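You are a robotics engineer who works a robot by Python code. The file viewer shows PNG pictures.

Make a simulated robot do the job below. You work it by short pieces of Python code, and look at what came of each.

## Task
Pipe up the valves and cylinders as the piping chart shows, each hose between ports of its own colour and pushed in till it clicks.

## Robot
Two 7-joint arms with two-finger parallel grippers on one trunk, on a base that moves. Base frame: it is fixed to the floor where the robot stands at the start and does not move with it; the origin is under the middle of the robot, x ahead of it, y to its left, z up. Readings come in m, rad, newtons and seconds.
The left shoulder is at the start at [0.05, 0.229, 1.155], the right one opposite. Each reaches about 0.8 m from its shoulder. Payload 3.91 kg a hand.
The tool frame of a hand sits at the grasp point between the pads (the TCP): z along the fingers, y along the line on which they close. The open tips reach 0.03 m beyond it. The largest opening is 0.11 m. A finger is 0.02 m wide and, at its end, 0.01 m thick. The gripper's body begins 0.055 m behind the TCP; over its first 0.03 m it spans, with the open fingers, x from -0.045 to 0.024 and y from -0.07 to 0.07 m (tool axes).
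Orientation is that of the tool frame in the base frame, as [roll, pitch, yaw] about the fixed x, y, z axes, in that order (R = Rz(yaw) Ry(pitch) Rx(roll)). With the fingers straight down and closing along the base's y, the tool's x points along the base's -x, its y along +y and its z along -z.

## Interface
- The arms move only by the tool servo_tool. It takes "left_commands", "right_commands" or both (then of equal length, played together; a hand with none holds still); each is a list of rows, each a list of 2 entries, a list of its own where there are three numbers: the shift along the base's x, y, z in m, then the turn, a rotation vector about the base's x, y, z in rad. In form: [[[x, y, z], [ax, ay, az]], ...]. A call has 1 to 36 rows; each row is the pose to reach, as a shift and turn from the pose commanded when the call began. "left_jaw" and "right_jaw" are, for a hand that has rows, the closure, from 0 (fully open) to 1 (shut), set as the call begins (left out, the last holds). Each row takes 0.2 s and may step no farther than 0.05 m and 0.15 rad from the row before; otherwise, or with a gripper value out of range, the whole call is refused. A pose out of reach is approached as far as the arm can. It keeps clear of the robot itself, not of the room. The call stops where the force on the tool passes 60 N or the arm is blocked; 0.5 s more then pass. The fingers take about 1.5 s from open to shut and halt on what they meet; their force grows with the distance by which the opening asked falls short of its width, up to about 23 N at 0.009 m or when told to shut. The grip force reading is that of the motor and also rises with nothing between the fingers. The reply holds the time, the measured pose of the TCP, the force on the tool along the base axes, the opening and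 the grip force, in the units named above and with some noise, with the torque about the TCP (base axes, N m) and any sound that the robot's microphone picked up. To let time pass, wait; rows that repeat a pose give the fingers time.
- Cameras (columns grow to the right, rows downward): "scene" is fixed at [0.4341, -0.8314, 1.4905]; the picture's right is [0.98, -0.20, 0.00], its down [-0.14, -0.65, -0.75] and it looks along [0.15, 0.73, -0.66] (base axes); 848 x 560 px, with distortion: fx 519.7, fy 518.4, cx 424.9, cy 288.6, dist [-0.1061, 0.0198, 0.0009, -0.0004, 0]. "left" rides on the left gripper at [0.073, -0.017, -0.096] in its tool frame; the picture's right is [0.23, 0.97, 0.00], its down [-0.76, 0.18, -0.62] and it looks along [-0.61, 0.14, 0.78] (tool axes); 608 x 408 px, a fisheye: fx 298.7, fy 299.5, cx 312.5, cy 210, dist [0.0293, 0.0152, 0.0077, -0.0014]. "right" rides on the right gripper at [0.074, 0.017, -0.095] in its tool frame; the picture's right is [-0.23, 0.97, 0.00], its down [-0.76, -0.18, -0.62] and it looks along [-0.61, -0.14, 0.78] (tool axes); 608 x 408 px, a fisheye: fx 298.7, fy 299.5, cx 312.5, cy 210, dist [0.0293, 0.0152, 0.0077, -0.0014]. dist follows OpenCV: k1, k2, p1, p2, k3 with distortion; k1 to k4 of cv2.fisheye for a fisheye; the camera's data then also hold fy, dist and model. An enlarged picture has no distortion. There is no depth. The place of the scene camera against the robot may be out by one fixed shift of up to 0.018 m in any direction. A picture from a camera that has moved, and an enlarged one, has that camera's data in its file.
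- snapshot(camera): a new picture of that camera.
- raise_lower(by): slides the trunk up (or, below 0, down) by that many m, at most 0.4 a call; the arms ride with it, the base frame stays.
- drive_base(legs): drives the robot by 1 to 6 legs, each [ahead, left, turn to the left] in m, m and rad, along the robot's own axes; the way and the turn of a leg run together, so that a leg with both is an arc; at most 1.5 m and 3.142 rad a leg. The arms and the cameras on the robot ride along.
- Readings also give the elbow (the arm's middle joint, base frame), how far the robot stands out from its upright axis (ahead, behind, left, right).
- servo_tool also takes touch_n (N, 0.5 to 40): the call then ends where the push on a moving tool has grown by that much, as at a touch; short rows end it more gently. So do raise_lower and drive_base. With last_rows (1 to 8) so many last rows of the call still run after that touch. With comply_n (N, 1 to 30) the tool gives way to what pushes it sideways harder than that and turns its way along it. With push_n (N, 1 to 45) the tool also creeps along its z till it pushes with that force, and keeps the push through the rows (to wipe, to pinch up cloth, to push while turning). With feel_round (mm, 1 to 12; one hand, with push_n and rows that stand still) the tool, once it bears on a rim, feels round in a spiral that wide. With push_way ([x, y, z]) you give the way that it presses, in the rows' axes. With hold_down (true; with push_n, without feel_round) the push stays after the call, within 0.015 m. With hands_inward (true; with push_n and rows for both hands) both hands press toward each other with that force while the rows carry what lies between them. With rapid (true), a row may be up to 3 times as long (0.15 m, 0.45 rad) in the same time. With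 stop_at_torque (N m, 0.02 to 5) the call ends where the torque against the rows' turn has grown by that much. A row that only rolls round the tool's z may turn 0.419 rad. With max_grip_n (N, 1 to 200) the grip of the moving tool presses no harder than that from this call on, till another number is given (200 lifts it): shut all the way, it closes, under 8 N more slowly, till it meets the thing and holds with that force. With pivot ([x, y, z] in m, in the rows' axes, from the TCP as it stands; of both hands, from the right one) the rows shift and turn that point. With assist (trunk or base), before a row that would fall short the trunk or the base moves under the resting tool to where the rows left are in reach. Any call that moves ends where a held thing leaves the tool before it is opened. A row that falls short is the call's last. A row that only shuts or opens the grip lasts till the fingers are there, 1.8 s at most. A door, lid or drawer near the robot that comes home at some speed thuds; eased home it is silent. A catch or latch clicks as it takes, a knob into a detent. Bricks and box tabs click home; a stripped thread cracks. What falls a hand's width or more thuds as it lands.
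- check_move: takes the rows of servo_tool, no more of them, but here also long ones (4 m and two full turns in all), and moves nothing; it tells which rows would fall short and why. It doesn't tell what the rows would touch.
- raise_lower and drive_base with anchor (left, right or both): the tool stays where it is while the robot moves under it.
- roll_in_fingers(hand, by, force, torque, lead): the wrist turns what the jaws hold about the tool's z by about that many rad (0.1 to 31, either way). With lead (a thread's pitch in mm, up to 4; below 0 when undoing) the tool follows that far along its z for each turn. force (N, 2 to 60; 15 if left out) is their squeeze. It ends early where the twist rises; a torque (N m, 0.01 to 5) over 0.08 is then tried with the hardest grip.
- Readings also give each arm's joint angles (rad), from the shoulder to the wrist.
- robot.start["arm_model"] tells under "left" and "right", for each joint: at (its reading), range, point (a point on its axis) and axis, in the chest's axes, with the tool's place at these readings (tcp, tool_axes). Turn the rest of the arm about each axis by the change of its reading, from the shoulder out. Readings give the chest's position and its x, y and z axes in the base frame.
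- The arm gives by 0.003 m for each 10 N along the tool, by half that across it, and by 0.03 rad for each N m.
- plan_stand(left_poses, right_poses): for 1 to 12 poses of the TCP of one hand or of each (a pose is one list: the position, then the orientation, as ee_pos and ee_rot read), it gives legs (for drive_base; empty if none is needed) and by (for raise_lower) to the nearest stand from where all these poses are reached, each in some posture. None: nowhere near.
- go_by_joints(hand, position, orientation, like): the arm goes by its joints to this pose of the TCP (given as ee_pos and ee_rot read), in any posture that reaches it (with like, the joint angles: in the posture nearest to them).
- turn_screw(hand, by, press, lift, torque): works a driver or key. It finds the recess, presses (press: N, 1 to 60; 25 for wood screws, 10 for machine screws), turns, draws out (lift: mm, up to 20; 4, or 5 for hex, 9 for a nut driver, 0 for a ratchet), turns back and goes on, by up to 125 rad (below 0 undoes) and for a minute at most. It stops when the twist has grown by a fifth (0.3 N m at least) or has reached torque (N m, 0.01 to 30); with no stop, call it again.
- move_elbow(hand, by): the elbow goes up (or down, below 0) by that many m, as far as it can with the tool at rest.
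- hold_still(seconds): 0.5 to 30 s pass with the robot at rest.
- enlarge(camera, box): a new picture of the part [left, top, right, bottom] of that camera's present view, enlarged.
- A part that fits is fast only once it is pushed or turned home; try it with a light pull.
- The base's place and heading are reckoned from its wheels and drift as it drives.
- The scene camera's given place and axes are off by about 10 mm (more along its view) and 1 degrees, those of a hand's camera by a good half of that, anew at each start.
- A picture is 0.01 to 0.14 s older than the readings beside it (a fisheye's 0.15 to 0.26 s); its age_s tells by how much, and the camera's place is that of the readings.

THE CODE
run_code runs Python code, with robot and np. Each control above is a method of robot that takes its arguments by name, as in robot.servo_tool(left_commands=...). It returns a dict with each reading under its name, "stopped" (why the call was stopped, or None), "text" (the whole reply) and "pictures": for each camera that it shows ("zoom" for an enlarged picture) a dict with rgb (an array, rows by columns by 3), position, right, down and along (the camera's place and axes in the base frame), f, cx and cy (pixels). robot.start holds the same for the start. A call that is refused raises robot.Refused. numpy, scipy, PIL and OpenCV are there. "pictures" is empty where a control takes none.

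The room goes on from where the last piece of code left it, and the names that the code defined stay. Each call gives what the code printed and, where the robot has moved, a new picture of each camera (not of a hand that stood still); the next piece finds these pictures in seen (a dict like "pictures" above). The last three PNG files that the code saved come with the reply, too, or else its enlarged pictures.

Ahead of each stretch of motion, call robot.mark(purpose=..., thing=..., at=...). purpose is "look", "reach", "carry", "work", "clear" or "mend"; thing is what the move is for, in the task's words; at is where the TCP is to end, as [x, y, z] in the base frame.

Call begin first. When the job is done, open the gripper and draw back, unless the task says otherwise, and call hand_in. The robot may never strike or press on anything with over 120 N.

Request:
begin()

```text
The code runs in /workdir/runs/start0.
clock: 0.0
left_ee_pos: [0.3412, 0.2395, 1.1467]
left_ee_rot: [3.141, 0.0, -3.141]
left_contact_force: [-0.6, -0.2, 0.0]
left_ft_torque: [-0.03, 0.01, -0.01]
left_width: 0.1098
left_gripper_force: 0.2
left_joint angles: [-0.307, 2.293, 0.707, 2.08, 2.302, -1.468, 0.841]
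left_elbow: [0.1287, 0.4516, 1.3561]
right_ee_pos: [0.4026, -0.105, 1.0467]
right_ee_rot: [3.141, 0.0, 3.141]
right_contact_force: [0.3, 0.2, 0.8]
right_ft_torque: [-0.03, -0.01, 0.0]
right_width: 0.1102
right_gripper_force: 0.1
right_joint angles: [1.651, 0.599, -1.401, 1.92, -1.433, 1.749, -1.801]
right_elbow: [0.3123, -0.3871, 1.1812]
trunk travel left (down, up): [-0.375, 0.128]
robot x, y, heading: [-0.0047, 0.0028, 0.001]
stands out: [0.448, 0.295, 0.526, 0.449]
chest position: [-0.0002, 0.0002, 1.1555]
chest axes: [[1.0, 0.0, 0.0], [0.0, 1.0, 0.0], [0.0, 0.0, 1.0]]
at 0 s; pictures: scene, right, left
```

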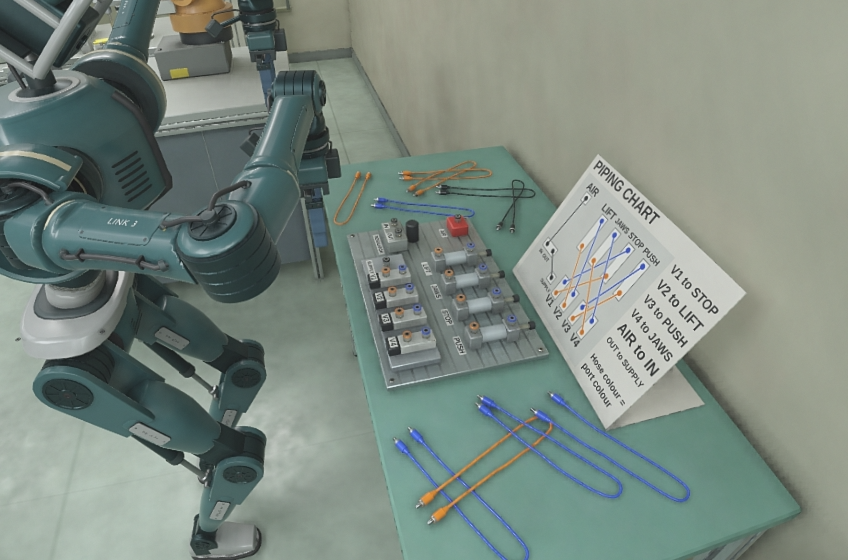

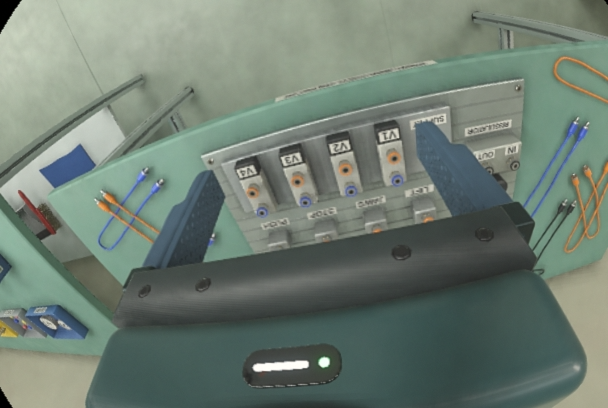

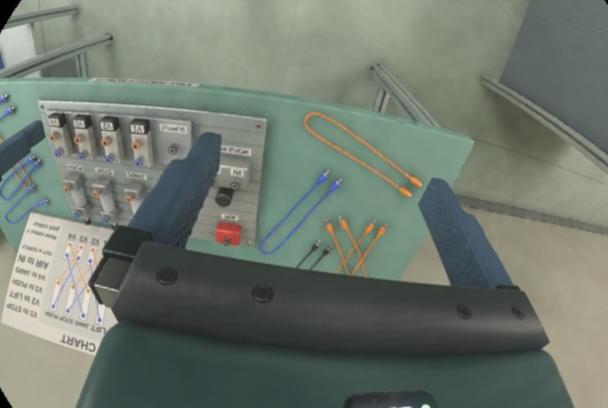

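```python
import json
print(robot.start.keys())
for k,v in robot.start['pictures'].items():
    print(k,{a:(b if a!='rgb' else b.shape) for a,b in v.items()})
print(robot.start['arm_model'])
from PIL import Image
def save(p,name): Image.fromarray(np.asarray(p['rgb']).astype('uint8')).save(name)
r=robot.enlarge(camera='scene',box=[500,140,760,440]); save(r['pictures']['zoom'],'chart.png'); print({a:(b if a!='rgb' else b.shape) for a,b in r['pictures']['zoom'].items()}); print(r['text'])
r=robot.enlarge(camera='scene',box=[335,200,565,400]); save(r['pictures']['zoom'],'panel.png')
r=robot.enlarge(camera='scene',box=[325,140,555,250]); save(r['pictures']['zoom'],'far.png')
```

```text
dict_keys(['stopped', 'text', 'clock', 'left_ee_pos', 'left_ee_rot', 'left_contact_force', 'left_ft_torque', 'left_width', 'left_gripper_force', 'left_joint angles', 'left_elbow', 'right_ee_pos', 'right_ee_rot', 'right_contact_force', 'right_ft_torque', 'right_width', 'right_gripper_force', 'right_joint angles', 'right_elbow', 'trunk travel left (down, up)', 'robot x, y, heading', 'stands out', 'chest position', 'chest axes', 'pictures', 'arm_model'])
scene {'position': array([ 0.4341, -0.8314,  1.4905]), 'right': array([ 0.979 , -0.2038,  0.    ]), 'down': array([-0.1354, -0.6505, -0.7474]), 'along': array([ 0.1523,  0.7317, -0.6644]), 'f': 519.7, 'cx': 424.9, 'cy': 288.6, 'fy': 518.4, 'dist': array([-0.1061,  0.0198,  0.0009, -0.0004,  0.    ]), 'model': 'radial', 'age_s': 0.039, 'rgb': (560, 848, 3)}
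right {'position': array([ 0.331 , -0.087 ,  1.1407]), 'right': array([ 2.263e-01,  9.741e-01, -4.000e-04]), 'down': array([ 0.7613, -0.1765,  0.6238]), 'along': array([ 0.6076, -0.1415, -0.7815]), 'f': 298.7, 'cx': 312.5, 'cy': 210.0, 'fy': 299.5, 'dist': array([ 0.0293,  0.0152,  0.0077, -0.0014]), 'model': 'fisheye', 'age_s': 0.196, 'rgb': (408, 608, 3)}
left {'position': array([0.2672, 0.2209, 1.243 ]), 'right': array([-2.288e-01,  9.735e-01,  3.000e-04]), 'down': array([0.76  , 0.1784, 0.625 ]), 'along': array([ 0.6083,  0.1433, -0.7806]), 'f': 298.7, 'cx': 312.5, 'cy': 210.0, 'fy': 299.5, 'dist': array([ 0.0293,  0.0152,  0.0077, -0.0014]), 'model': 'fisheye', 'age_s': 0.245, 'rgb': (408, 608, 3)}
{'left': {'at': [-0.30735, 2.29319, 0.70633, 2.07991, 2.30157, -1.4673, 0.84073], 'range': [[-1.15192, 2.96706], [-0.40143, 2.56563], [-2.56563, 2.56563], [0.03491, 2.51327], [-2.86234, 2.86234], [-2.00713, 2.00713], [-3.00197, 3.00197]], 'point': [[0.05, 0.1646, 0.0], [0.05, 0.229, 0.0], [0.0686, 0.2988, 0.0586], [0.1295, 0.453, 0.2001], [0.2052, 0.3908, 0.2035], [0.3407, 0.2398, 0.1825], [0.3408, 0.2398, 0.1275]], 'axis': [[0.0, -1.0, 0.0], [0.9531, 0.0, -0.3025], [-0.2, -0.7502, -0.6302], [0.446, 0.503, -0.7403], [-0.6643, 0.7404, 0.1029], [-0.7444, -0.6678, -0.0006], [-0.0007, -0.0001, 1.0]], 'slides': [False, False, False, False, False, False, False], 'tcp': [0.3409, 0.2398, -0.0075], 'tool_axes': [[-1.0, -0.0011, -0.0007], [-0.0011, 1.0, 0.0001], [0.0007, 0.0001, -1.0]]}, 'right': {'at': [1.65056, 0.59778, -1.40132, 1.91916, -1.43361, 1.74882, -1.80205], 'range': [[-1.15192, 2.96706], [-0.40143, 2.56563], [-2.56563, 2.56563], [0.03491, 2.51327], [-2.86234, 2.86234], [-2.00713, 2.00713], [-3.00197, 3.00197]], 'point': [[0.05, -0.1646, 0.0], [0.05, -0.229, 0.0], [0.1266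, -0.2813, 0.0061], [0.3162, -0.3872, 0.0247], [0.3571, -0.3002, 0.0443], [0.4031, -0.1048, 0.0805], [0.4031, -0.1048, 0.0255]], 'axis': [[0.0, -1.0, 0.0], [0.0796, 0.0, -0.9968], [0.824, -0.5628, 0.0658], [-0.1731, -0.1394, 0.975], [0.2259, 0.9579, 0.1771], [-0.9733, 0.2294, 0.0002], [-0.0002, 0.0001, -1.0]], 'slides': [False, False, False, False, False, False, False], 'tcp': [0.4031, -0.1048, -0.1095], 'tool_axes': [[-1.0, 0.0003, 0.0002], [0.0003, 1.0, 0.0001], [-0.0002, 0.0001, -1.0]]}}
{'position': array([ 0.4341, -0.8314,  1.4905]), 'right': array([ 0.979 , -0.2038,  0.    ]), 'down': array([-0.1354, -0.6505, -0.7474]), 'along': array([ 0.1523,  0.7317, -0.6644]), 'f': 924.5, 'cx': 41.7, 'cy': 280.6, 'age_s': 0.039, 'rgb': (565, 848, 3)}
1.78 times; it has an f, cx and cy of its own
at 0 s; pictures: chart.png, panel.png, far.png
```

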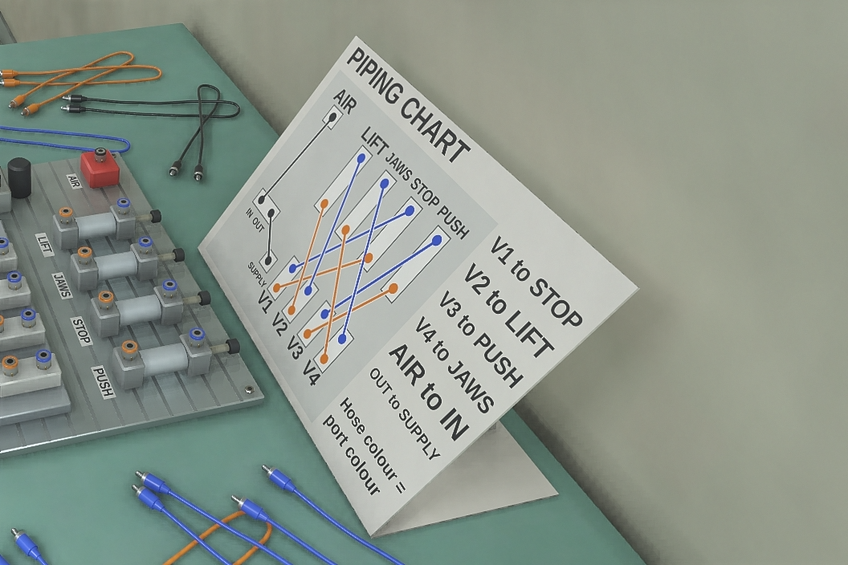

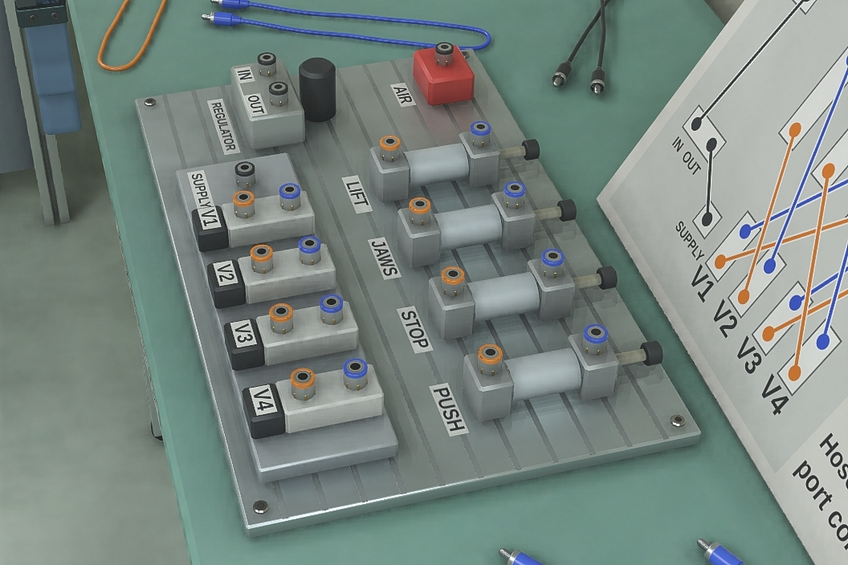

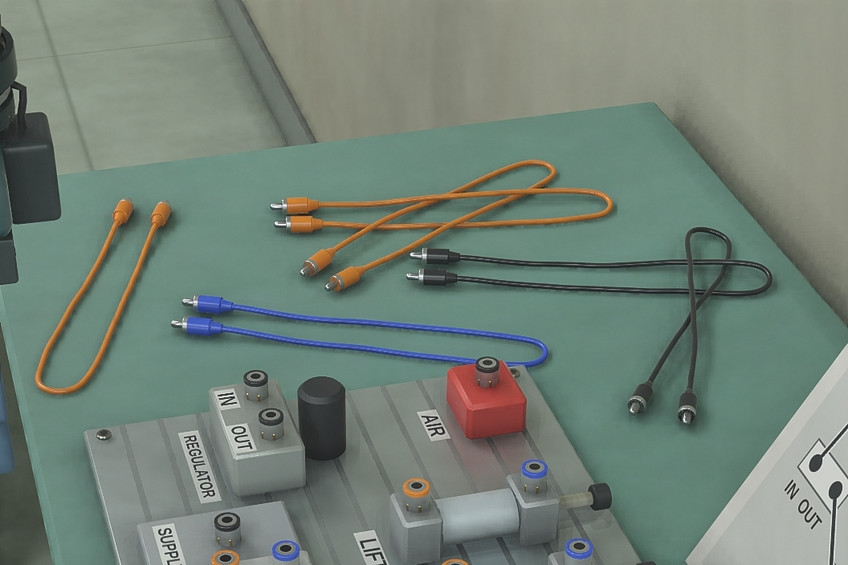

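```python
r=robot.enlarge(camera='scene',box=[375,370,715,560]); save(r['pictures']['zoom'],'near.png')
r=robot.enlarge(camera='scene',box=[385,385,505,465]); save(r['pictures']['zoom'],'near2.png')
r=robot.enlarge(camera='right',box=[220,100,440,250]); save(r['pictures']['zoom'],'r1.png');print({a:(b if a!='rgb' else b.shape) for a,b in r['pictures']['zoom'].items()})
```

```text
{'position': array([ 0.331 , -0.087 ,  1.1407]), 'right': array([ 2.263e-01,  9.741e-01, -4.000e-04]), 'down': array([ 0.7613, -0.1765,  0.6238]), 'along': array([ 0.6076, -0.1415, -0.7815]), 'f': 755.2, 'cx': 251.2, 'cy': 403.5, 'age_s': 0.196, 'rgb': (608, 608, 3)}
at 0 s; pictures: near.png, near2.png, r1.png
```

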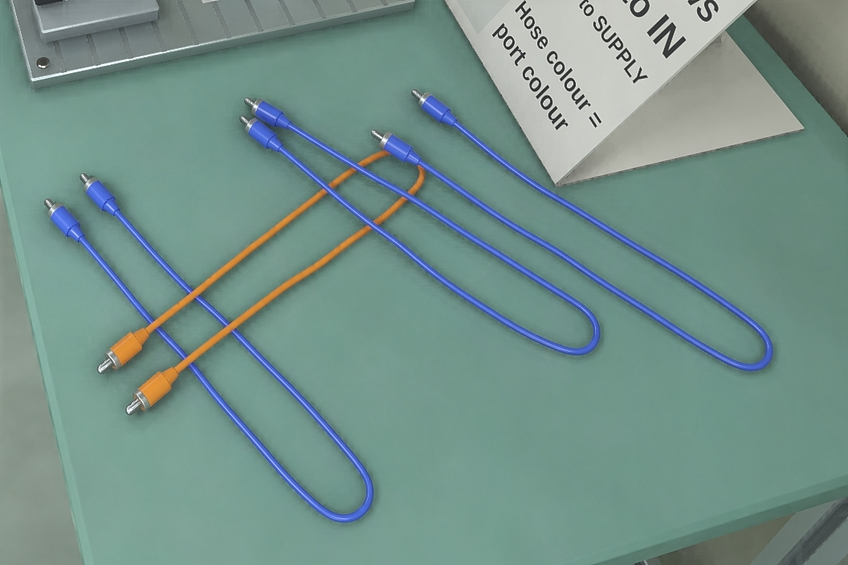

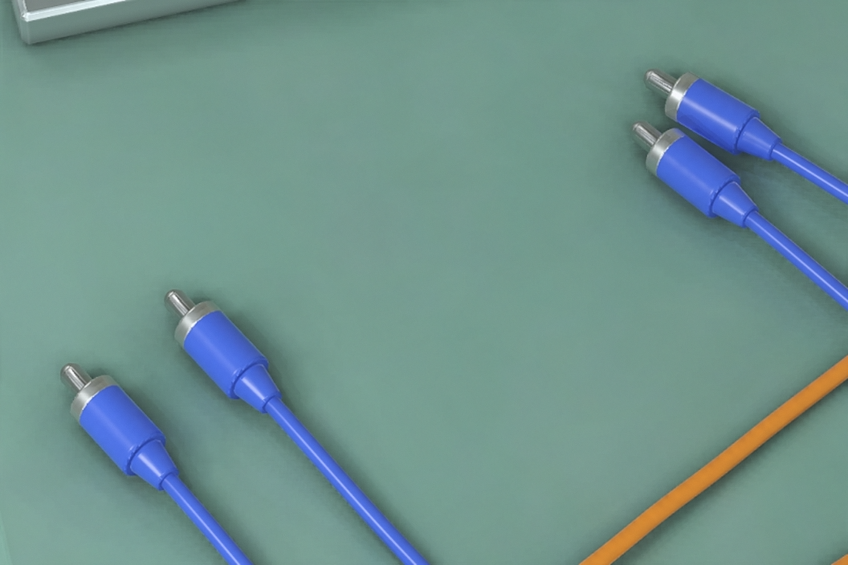

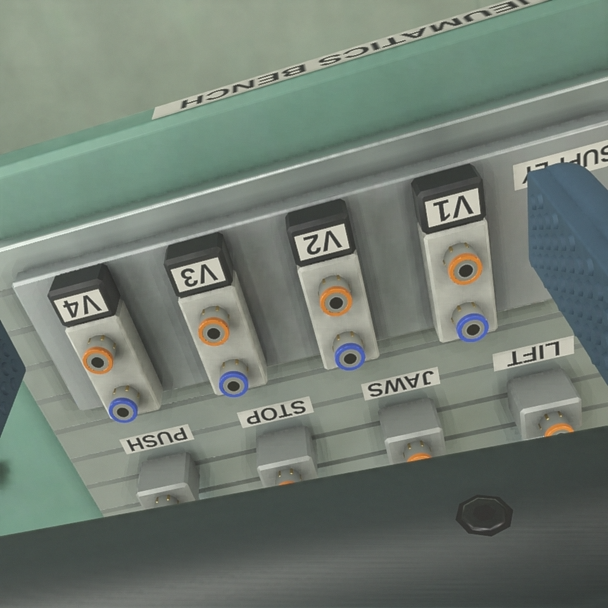

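```python
import cv2
from scipy.spatial.transform import Rotation as Rot
np.set_printoptions(precision=4,suppress=True,linewidth=160)
def camR(p): return np.array([p['right'],p['down'],p['along']]).T  # cam->base
def ray(p,u,v):
    fx=p['f']; fy=p.get('fy',fx); 
    K=np.array([[fx,0,p['cx']],[0,fy,p['cy']],[0,0,1.]])
    pt=np.array([[[u,v]]],float)
    m=p.get('model')
    if m=='fisheye': n=cv2.fisheye.undistortPoints(pt,K,np.array(p['dist'],float))[0,0]
    elif m=='radial': n=cv2.undistortPoints(pt,K,np.array(p['dist'],float))[0,0]
    else: n=np.array([(u-p['cx'])/fx,(v-p['cy'])/fy])
    d=camR(p)@np.array([n[0],n[1],1.]); return np.array(p['position'],float),d/np.linalg.norm(d)
def proj(p,X):
    X=np.atleast_2d(np.array(X,float)); c=(X-np.array(p['position']))@camR(p)
    fx=p['f']; fy=p.get('fy',fx); m=p.get('model')
    K=np.array([[fx,0,p['cx']],[0,fy,p['cy']],[0,0,1.]])
    if m=='fisheye':
        r=np.hypot(c[:,0],c[:,1]); th=np.arctan2(r,c[:,2]); k=p['dist']
        td=th*(1+k[0]*th**2+k[1]*th**4+k[2]*th**6+k[3]*th**8); s=td/np.maximum(r,1e-9)
        return np.c_[fx*c[:,0]*s+p['cx'],fy*c[:,1]*s+p['cy']]
    if m=='radial': return cv2.projectPoints(c,np.zeros(3),np.zeros(3),K,np.array(p['dist'],float))[0][:,0]
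    return np.c_[fx*c[:,0]/c[:,2]+p['cx'],fy*c[:,1]/c[:,2]+p['cy']]
def tri(rays):
    A=np.zeros((3,3));b=np.zeros(3)
    for o,d in rays:
        M=np.eye(3)-np.outer(d,d);A+=M;b+=M@o
    X=np.linalg.solve(A,b)
    return X,[float(np.linalg.norm(np.cross(X-o,d))) for o,d in rays]
def onz(p,u,v,z):
    o,d=ray(p,u,v); return o+d*(z-o[2])/d[2]
Z={}
def zoom(cam,box,name):
    r=robot.enlarge(camera=cam,box=[int(round(b)) for b in box]); p=r['pictures']['zoom']; Z[name]=p; save(p,name+'.png'); return p
S0=robot.start['pictures']
zoom('left',[30,90,200,230],'l1'); zoom('left',[170,110,300,260],'l2'); zoom('left',[270,100,440,280],'l3')
```

```text
at 0 s; pictures: l1.png, l2.png, l3.png
```

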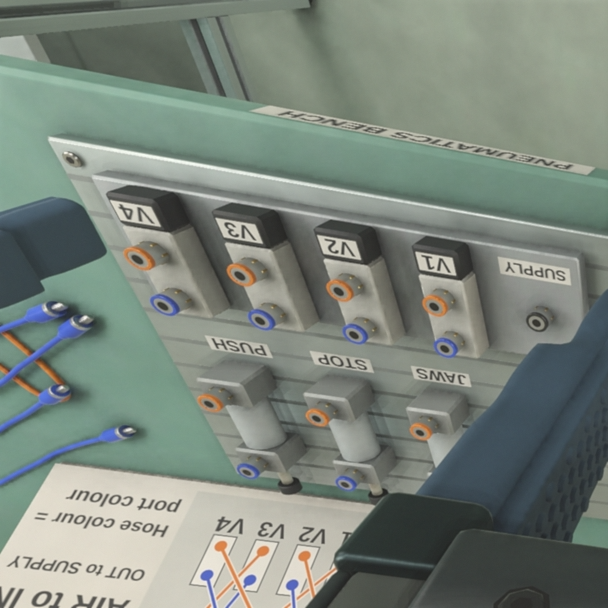

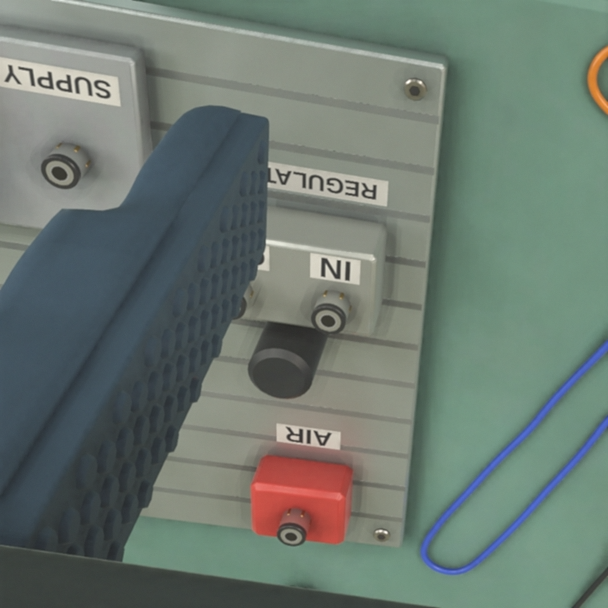

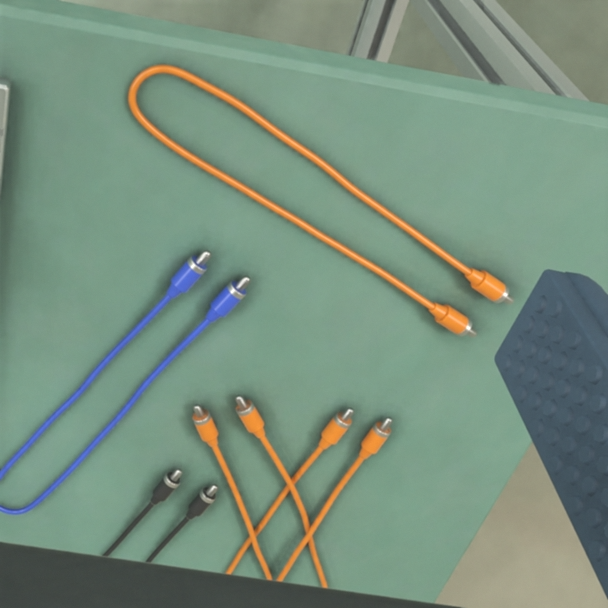

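```python
zoom('right',[220,100,440,250],'r1')
zoom('scene',[335,255,480,360],'s1'); zoom('scene',[410,245,545,345],'s2'); zoom('scene',[340,195,500,275],'s3')
```

```text
at 0 s; pictures: s1.png, s2.png, s3.png
```

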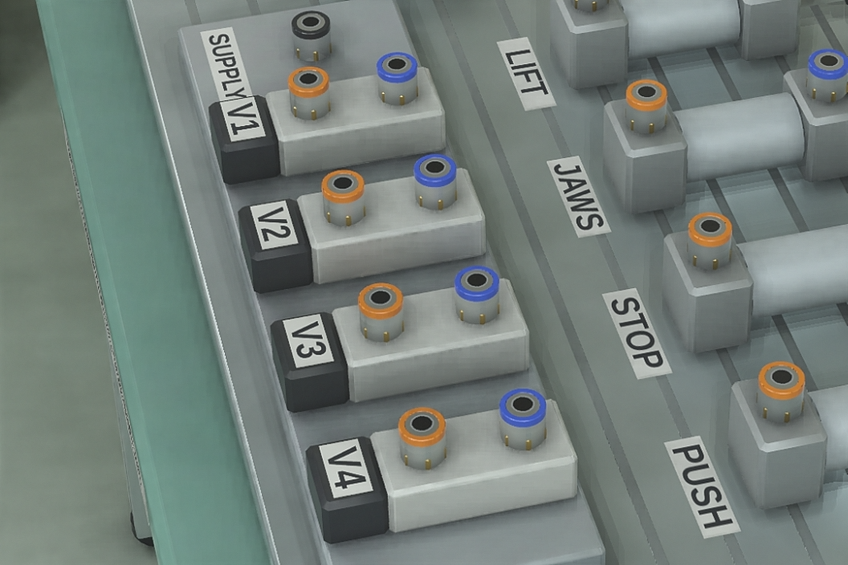

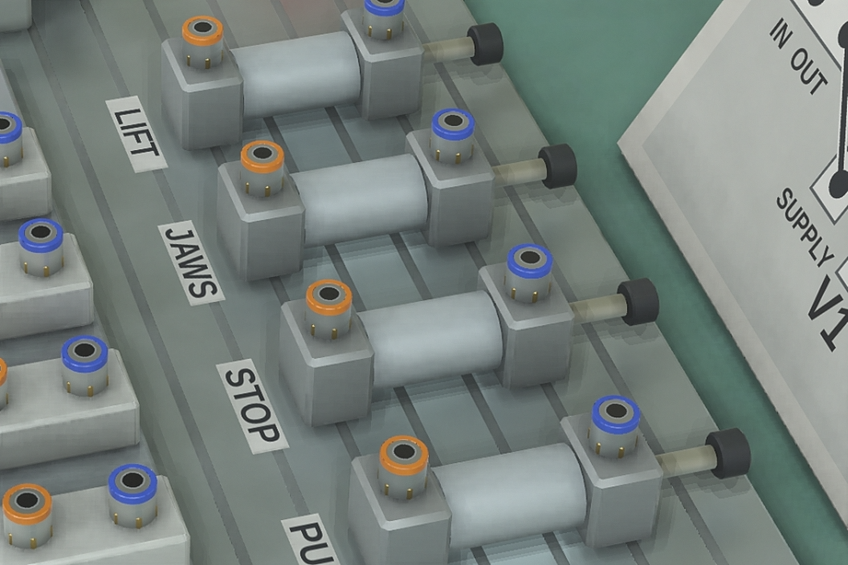

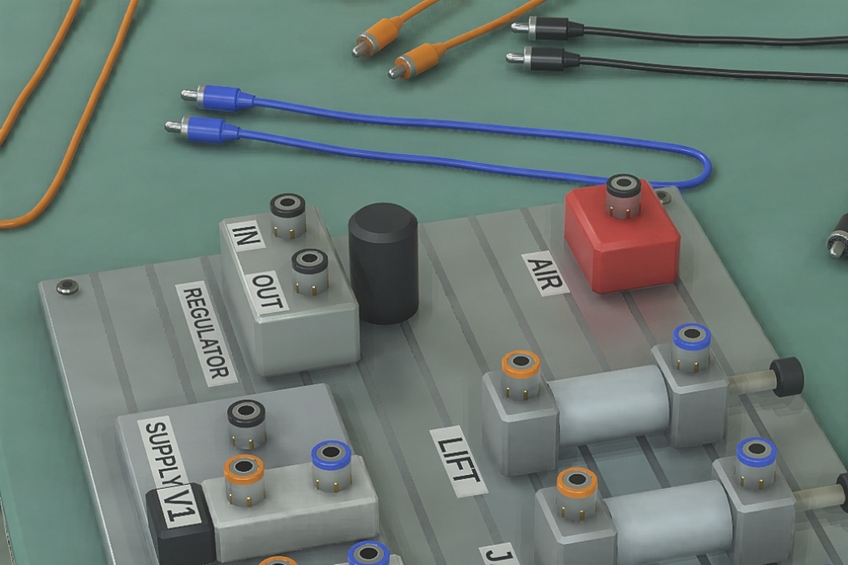

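```python
from scipy import ndimage as ndi
def hole(p,u,v,r=9):
    g=np.asarray(p['rgb']).astype(float).mean(2)
    u0,v0=int(round(u)),int(round(v)); R=int(r*1.6)
    sub=g[max(v0-R,0):v0+R+1,max(u0-R,0):u0+R+1]; oy,ox=max(v0-R,0),max(u0-R,0)
    c=ndi.gaussian_filter(sub,0.7)
    yy,xx=np.mgrid[:c.shape[0],:c.shape[1]]
    near=np.hypot(xx+ox-u,yy+oy-v)<r*0.5
    lo=c[near].min(); iy,ix=np.unravel_index(np.where(near,c,1e9).argmin(),c.shape)
    hi=np.percentile(c[np.hypot(xx-ix,yy-iy)<r*1.4],75)
    lab,n=ndi.label(c<(lo+hi)/2); m=lab==lab[iy,ix]
    return np.array([xx[m].mean()+ox,yy[m].mean()+oy]),int(m.sum())
obs={
'V1o':{'s1':(308,78),'r1':(465,270),'l1':(434,305)},
'V1b':{'s1':(396,63),'r1':(473,329),'l1':(445,347)},
'V2o':{'s1':(343,182),'r1':(336,302),'l1':(338,289)},
'V2b':{'s1':(435,166),'r1':(350,358),'l1':(353,333)},
'V3o':{'s1':(380,296),'r1':(213,333),'l1':(239,274)},
'V3b':{'s1':(477,279),'r1':(233,385),'l1':(260,319)},
'V4o':{'s1':(422,422),'r1':(96,361),'l1':(136,258)},
'V4b':{'s1':(523,403),'r1':(122,411),'l1':(163,305)},
'SUP':{'s1':(311,21),'l1':(537,321),'l2':(60,172)},
'IN':{'s3':(288,202),'l2':(328,319)},
'OUT':{'s3':(309,258)},
'AIR':{'s3':(624,183),'l2':(290,535)},
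'LIFTo':{'s3':(521,361)},'LIFTb':{'s3':(692,333)},
'JAWSo':{'s2':(262,153),'l1':(420,431)},'JAWSb':{'s2':(453,120)},
'STOPo':{'s2':(329,293),'l1':(316,418)},'STOPb':{'s2':(530,257),'l1':(345,483)},
'PUSHo':{'s2':(404,451),'l1':(208,404)},'PUSHb':{'s2':(616,410),'l1':(246,471)}}
for k,o in obs.items():
    for n in o:
        q,a=hole(Z[n],*o[n],r=9 if n[0]=='s' else 6)
        if np.linalg.norm(q-o[n])<3: o[n]=tuple(q)
        else: print('keep',k,n,q,a)
    if len(o)>1:
        X,e=tri([ray(Z[n],*o[n]) for n in o]); s=''
        if 'r1' in o: s=tri([ray(Z[n],*o[n]) for n in ('r1','l1')])
        print(k,X,np.round(e,4),s)
```

```text
V1o [ 0.5224 -0.0276  0.827 ] [0.0013 0.002  0.0033] (array([ 0.5242, -0.028 ,  0.8251]), [0.002525976748421408, 0.002525976748421598])
V1b [ 0.5564 -0.0259  0.8271] [0.0014 0.0021 0.0035] (array([ 0.5586, -0.0262,  0.8251]), [0.0026612730624731165, 0.0026612730624731096])
V2o [ 0.5251 -0.0899  0.8282] [0.0009 0.0019 0.0027] (array([ 0.5262, -0.0902,  0.8273]), [0.0022540178031406075, 0.0022540178031405333])
V2b [ 0.5592 -0.0881  0.8283] [0.0011 0.0021 0.0031] (array([ 0.5608, -0.0885,  0.827 ]), [0.0025235896458172973, 0.0025235896458172453])
V3o [ 0.528  -0.1518  0.8293] [0.0006 0.0018 0.0023] (array([ 0.5281, -0.1516,  0.8296]), [0.0020317903529087095, 0.002031790352908545])
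V3b [ 0.562  -0.1501  0.8293] [0.0006 0.002  0.0026] (array([ 0.5625, -0.1502,  0.829 ]), [0.002255587414061355, 0.002255587414061141])
V4o [ 0.5308 -0.2137  0.8303] [0.0003 0.0018 0.002 ] (array([ 0.5297, -0.2124,  0.8321]), [0.0018208104987242357, 0.001820810498723938])
V4b [ 0.5648 -0.212   0.8303] [0.0003 0.0019 0.0022] (array([ 0.5641, -0.2112,  0.8315]), [0.002036050774194358, 0.0020360507741944978])
SUP [0.5331 0.0342 0.8067] [0.0035 0.0017 0.0018] 
IN [0.5702 0.1549 0.8228] [0.0038 0.0038] 
AIR [0.7178 0.1446 0.8205] [0.004 0.004] 
JAWSo [ 0.6459 -0.0592  0.8271] [0.0025 0.0025] 
STOPo [ 0.6495 -0.1376  0.8283] [0.002 0.002] 
STOPb [ 0.7213 -0.1338  0.8286] [0.0021 0.0021] 
PUSHo [ 0.6529 -0.216   0.8296] [0.0013 0.0013] 
PUSHb [ 0.7248 -0.2122  0.8298] [0.0015 0.0015]
at 0 s; pictures: none, as the robot has not moved
```

```python
zoom('scene',[335,155,475,215],'s4'); zoom('scene',[400,470,500,540],'s5'); zoom('scene',[465,380,585,450],'s6')
```

```text
at 0 s; pictures: s4.png, s5.png, s6.png
```

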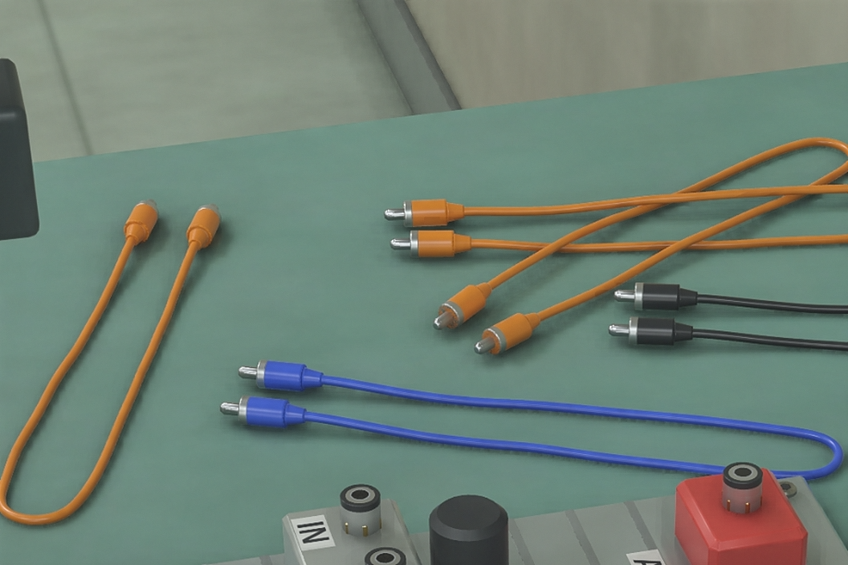

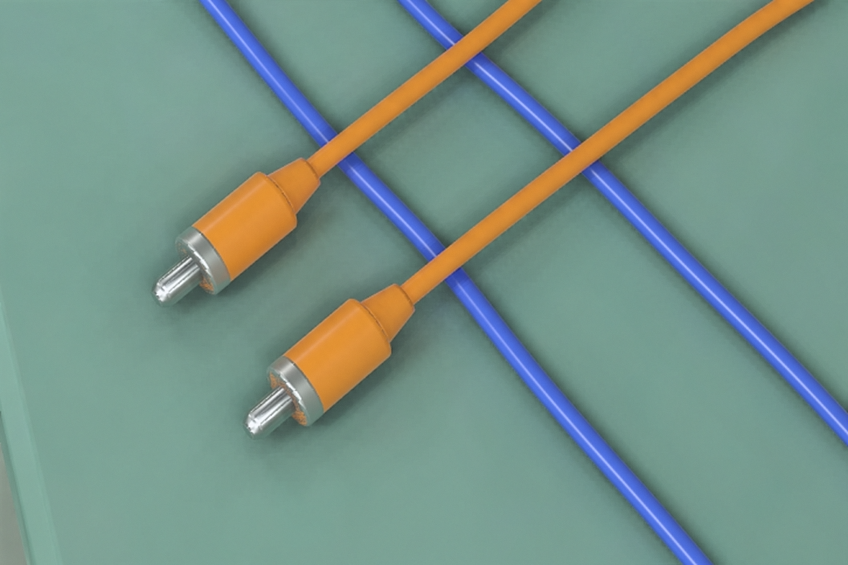

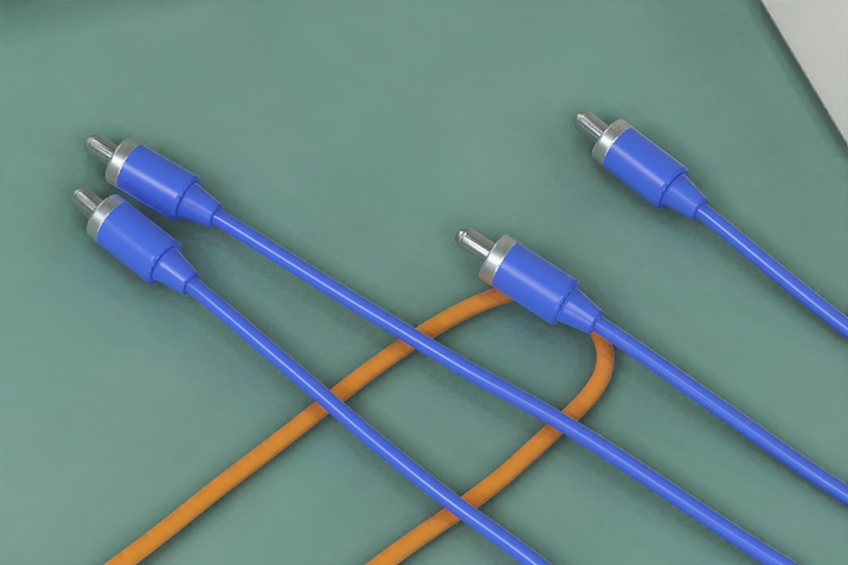

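```python
zoom('right',[85,150,185,260],'r2'); zoom('right',[520,100,608,260],'r3'); zoom('scene',[430,150,560,245],'s7')
```

```text
at 0 s; pictures: r2.png, r3.png, s7.png
```

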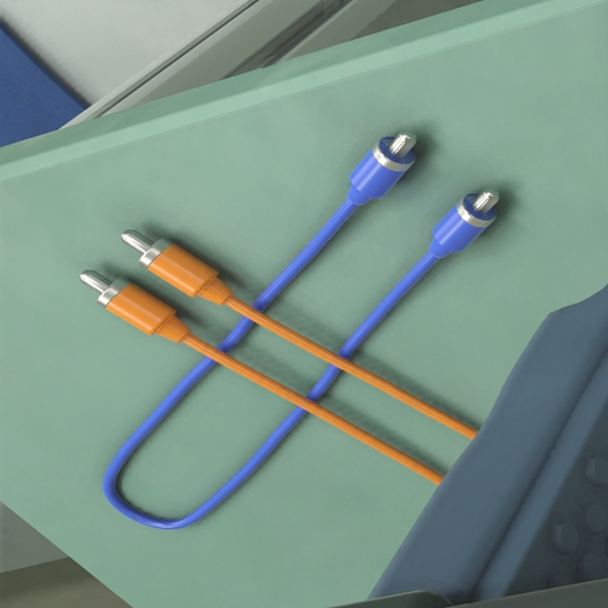

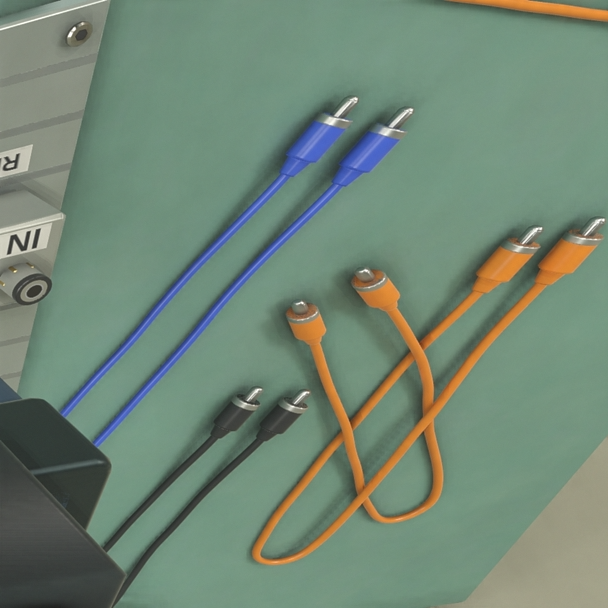

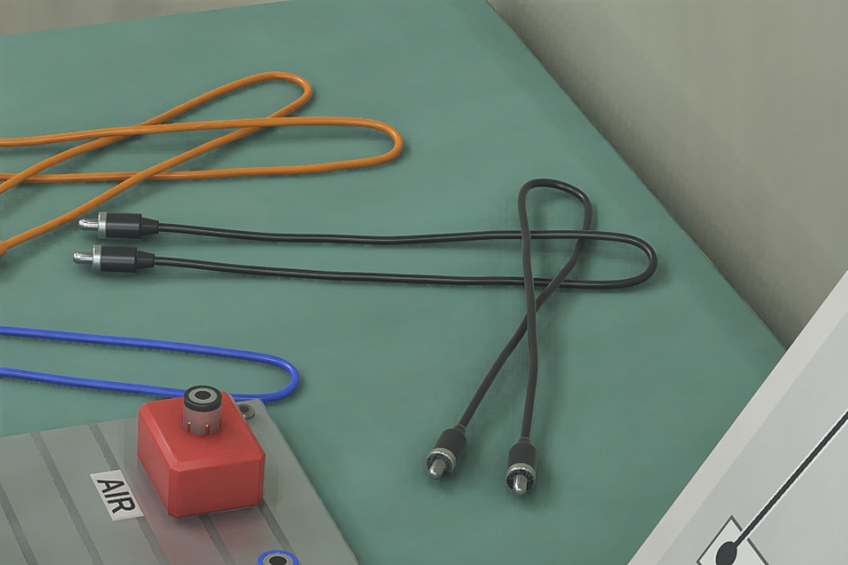

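```python
zoom('scene',[385,385,505,465],'s8')
pl={
'Ba1t':{'s8':(67,369),'r2':(407,138)},'Ba1b':{'s8':(170,481),'r2':(354,201)},
'Ba2t':{'s8':(171,295),'r2':(492,196)},'Ba2b':{'s8':(273,404),'r2':(437,255)},
'Oa1t':{'s5':(158,297),'r2':(124,234)},'Oa1b':{'s5':(314,167),'r2':(228,298)},
'Oa2t':{'s5':(251,431),'r2':(82,275)},'Oa2b':{'s5':(409,294),'r2':(185,338)},
'Bd1t':{'s4':(221,407),'r3':(355,99),'l3':(208,253)},'Bd1b':{'s4':(303,415),'r3':(285,175),'l3':(171,294)},
'Bd2t':{'s4':(239,371),'r3':(411,110),'l3':(247,279)},'Bd2b':{'s4':(322,380),'r3':(337,183),'l3':(209,320)},
'Oc1t':{'s4':(391,243),'r3':(540,229),'l3':(351,411)},'Oc1b':{'s4':(470,243),'r3':(478,292),'l3':(323,445)},
'Oc2t':{'s4':(385,214),'r3':(602,220),'l3':(389,420)},'Oc2b':{'s4':(464,211),'r3':(541,284),'l3':(363,455)},
'Od1t':{'s4':(476,349),'r3':(299,305),'l3':(196,407)},'Od1b':{'s4':(536,318),'r3':(315,343),'l3':(213,444)},
'Od2t':{'s4':(436,325),'r3':(364,273),'l3':(239,398)},'Od2b':{'s4':(489,287),'r3':(392,309),'l3':(260,434)},
'Ka1t':{'s4':(610,329),'r3':(259,389),'l3':(180,471)},'Ka1b':{'s4':(692,333),'r3':(216,435),'l3':(154,502)},
'Ka2t':{'s4':(615,294),'r3':(308,392),'l3':(215,486)},'Ka2b':{'s4':(697,298),'r3':(260,440),'l3':(188,517)},
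}
PX={}
for k,o in pl.items():
    X,e=tri([ray(Z[n],*o[n]) for n in o]); PX[k]=X; print(k,X,np.round(e,4), np.linalg.norm(X-PX[k[:-1]+'t']).round(4))
```

```text
Ba1t [ 0.4774 -0.3817  0.777 ] [0.0001 0.0001] 0.0
Ba1b [ 0.4952 -0.4141  0.777 ] [0.0001 0.0001] 0.037
Ba2t [ 0.5041 -0.3672  0.7766] [0. 0.] 0.0
Ba2b [ 0.5216 -0.3998  0.7768] [0.0001 0.0001] 0.037
Oa1t [ 0.4894 -0.5014  0.7766] [0.0003 0.0003] 0.0
Oa1b [ 0.5221 -0.4838  0.7778] [0.001 0.001] 0.0371
Oa2t [ 0.5011 -0.5288  0.7768] [0.0003 0.0003] 0.0
Oa2b [ 0.534  -0.5113  0.7786] [0.0008 0.0008] 0.0373
Bd1t [0.535 0.316 0.765] [0.0043 0.0021 0.0057] 0.0
Bd1b [0.5683 0.3012 0.7654] [0.0041 0.0028 0.0056] 0.0365
Bd2t [0.5466 0.3437 0.7652] [0.0047 0.002  0.0061] 0.0
Bd2b [0.5806 0.3292 0.7647] [0.0042 0.0032 0.0069] 0.037
Oc1t [0.6307 0.4422 0.7651] [0.0056 0.0022 0.0073] 0.0
Oc1b [0.6664 0.4346 0.7645] [0.0052 0.0025 0.0066] 0.0365
Oc2t [0.6326 0.4705 0.7647] [0.0057 0.0021 0.0075] 0.0
Oc2b [0.6692 0.4657 0.764 ] [0.0051 0.0024 0.0068] 0.037
Od1t [0.6509 0.3388 0.7672] [0.0052 0.0019 0.0063] 0.0
Od1b [0.6815 0.3593 0.767 ] [0.0047 0.0018 0.006 ] 0.0368
Od2t [0.6379 0.3652 0.7656] [0.0053 0.0017 0.0064] 0.0
Od2b [0.6653 0.3887 0.7675] [0.0042 0.0014 0.0054] 0.0362
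Ka1t [0.7117 0.3431 0.7669] [0.0046 0.0024 0.0065] 0.0
Ka1b [0.7463 0.3323 0.7671] [0.0044 0.0027 0.0068] 0.0362
Ka2t [0.7202 0.3715 0.7675] [0.0045 0.0022 0.0064] 0.0
Ka2b [0.7557 0.3602 0.7678] [0.0047 0.0026 0.0067] 0.0373
at 0 s; pictures: s8.png
```

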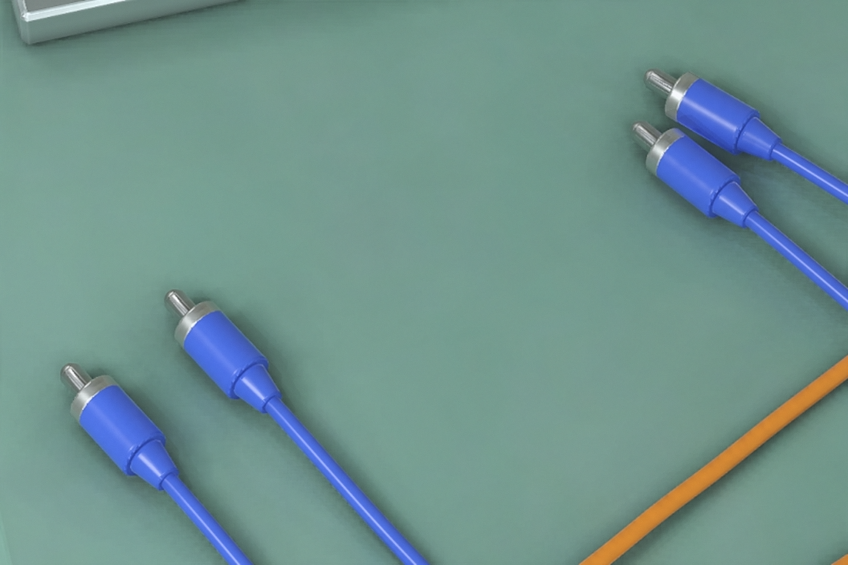

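```python
import time
from scipy.optimize import least_squares
AM=robot.start['arm_model']
def rodr(a,t):
    K=np.array([[0,-a[2],a[1]],[a[2],0,-a[0]],[-a[1],a[0],0]]); return np.eye(3)+np.sin(t)*K+(1-np.cos(t))*K@K
MOD={}
for h in AM:
    m=AM[h]; ax=np.array(m['axis']); ax/=np.linalg.norm(ax,axis=1)[:,None]
    MOD[h]=dict(at=np.array(m['at']),rng=np.array(m['range']),pt=np.array(m['point']),ax=ax,tcp=np.array(m['tcp']),R=np.array(m['tool_axes']).T)
def fk(h,q):
    m=MOD[h]; R=np.eye(3); t=np.zeros(3); P=[];A=[]
    for i in range(7):
        P.append(R@m['pt'][i]+t); A.append(R@m['ax'][i])
        Ri=rodr(m['ax'][i],q[i]-m['at'][i]); t=t+R@(m['pt'][i]-Ri@m['pt'][i]); R=R@Ri
    return R@m['tcp']+t,R@m['R'],np.array(P),np.array(A)
for h in MOD:
    p,R,P,A=fk(h,np.array([0,0,0,0,0,0,0.])); print(h,p,'\n',R,'\n',P,'\n',A)
zoom('scene',[0,200,420,560],'rob')
zoom('scene',[230,40,380,240],'rob2')
```

```text
left [ 0.0502  0.2291 -0.8   ] 
 [[-1.  0.  0.]
 [ 0.  1. -0.]
 [-0. -0. -1.]] 
 [[ 0.05    0.1646  0.    ]
 [ 0.05    0.229   0.    ]
 [ 0.05    0.229  -0.093 ]
 [ 0.0701  0.229  -0.3101]
 [ 0.0501  0.2291 -0.406 ]
 [ 0.0501  0.2291 -0.61  ]
 [ 0.0502  0.2291 -0.665 ]] 
 [[ 0. -1.  0.]
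 [ 1.  0.  0.]
 [-0. -0.  1.]
 [ 0. -1. -0.]
 [-0.  0.  1.]
 [ 0. -1.  0.]
 [-0.  0.  1.]]
right [ 0.0498 -0.2291 -0.8   ] 
 [[-1.      0.     -0.0002]
 [ 0.      1.     -0.0001]
 [ 0.0002 -0.0001 -1.    ]] 
 [[ 0.05   -0.1646  0.    ]
 [ 0.05   -0.229   0.    ]
 [ 0.05   -0.229  -0.093 ]
 [ 0.0699 -0.2291 -0.31  ]
 [ 0.0499 -0.229  -0.406 ]
 [ 0.0498 -0.229  -0.61  ]
 [ 0.0498 -0.229  -0.665 ]] 
 [[ 0.     -1.      0.    ]
 [-1.      0.      0.0001]
 [-0.0001  0.     -1.    ]
 [ 0.     -1.     -0.    ]
 [-0.0001 -0.     -1.    ]
 [ 0.0001 -1.      0.0001]
 [-0.0002 -0.0001 -1.    ]]
at 0 s; pictures: rob.png, rob2.png
```

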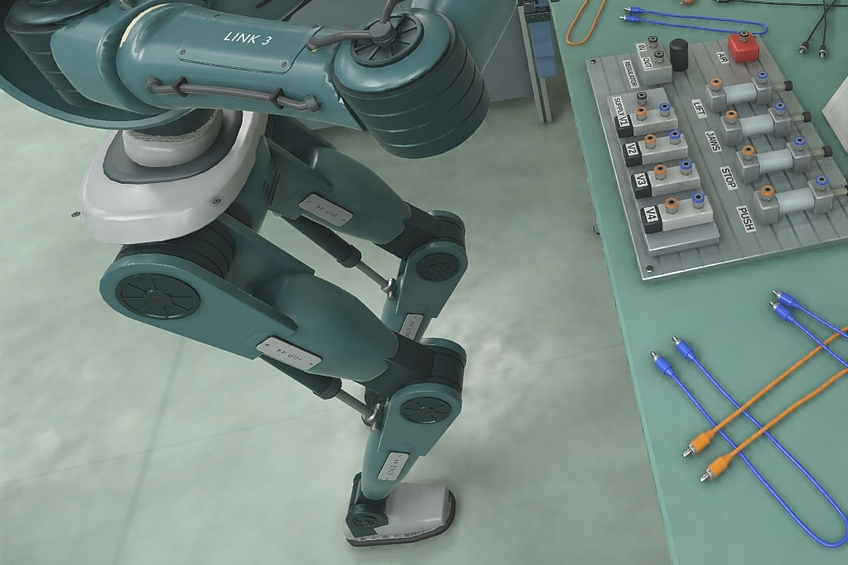

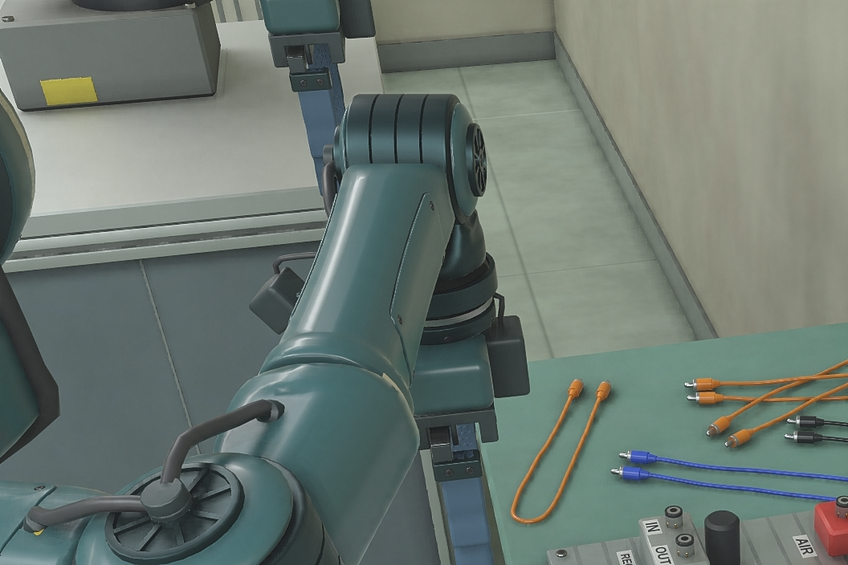

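```python
def ony(p,u,v,y):
    o,d=ray(p,u,v); return o+d*(y-o[1])/d[1]
p=zoom('scene',[270,120,360,250],'g1')
p2=zoom('scene',[200,0,310,115],'g2')
p3=zoom('right',[0,0,608,408],'g3')
sc=S0['scene']
for n,uv in dict(tabFL=(343,166),tabBL=(503,146),tabBR=(801,511),tabF=(403,558),panFL=(347,234),panFR=(388,388),panBR=(549,353),chL=(513,269),chR=(606,427),chB=(704,405)).items():
    print(n,onz(sc,*uv,0.765))
for n,uv in dict(toe=(260,535),heel=(192,556)).items(): print(n,onz(sc,*uv,0.02))
print('knee',ony(sc,263,470,-0.12),ony(sc,263,470,-0.16),'chest',ony(sc,170,190,-0.05),ony(sc,170,190,-0.1))
```

```text
tabFL [0.4774 0.541  0.765 ]
tabBL [0.9726 0.5701 0.765 ]
tabBR [ 1.0483 -0.6363  0.765 ]
tabF [ 0.4598 -0.5634  0.765 ]
panFL [0.4581 0.1987 0.765 ]
panFR [ 0.4848 -0.274   0.765 ]
panBR [ 0.7892 -0.2559  0.765 ]
chL [ 0.8037 -0.0081  0.765 ]
chR [ 0.8217 -0.4285  0.765 ]
chB [ 1.0109 -0.4274  0.765 ]
toe [ 0.0984 -0.1488  0.02  ]
heel [-0.0909 -0.1774  0.02  ]
knee [ 0.1717 -0.12    0.3151] [ 0.1864 -0.16    0.3811] chest [ 0.1777 -0.05    1.0701] [ 0.1941 -0.1     1.097 ]
at 0 s; pictures: g1.png, g2.png, g3.png
```

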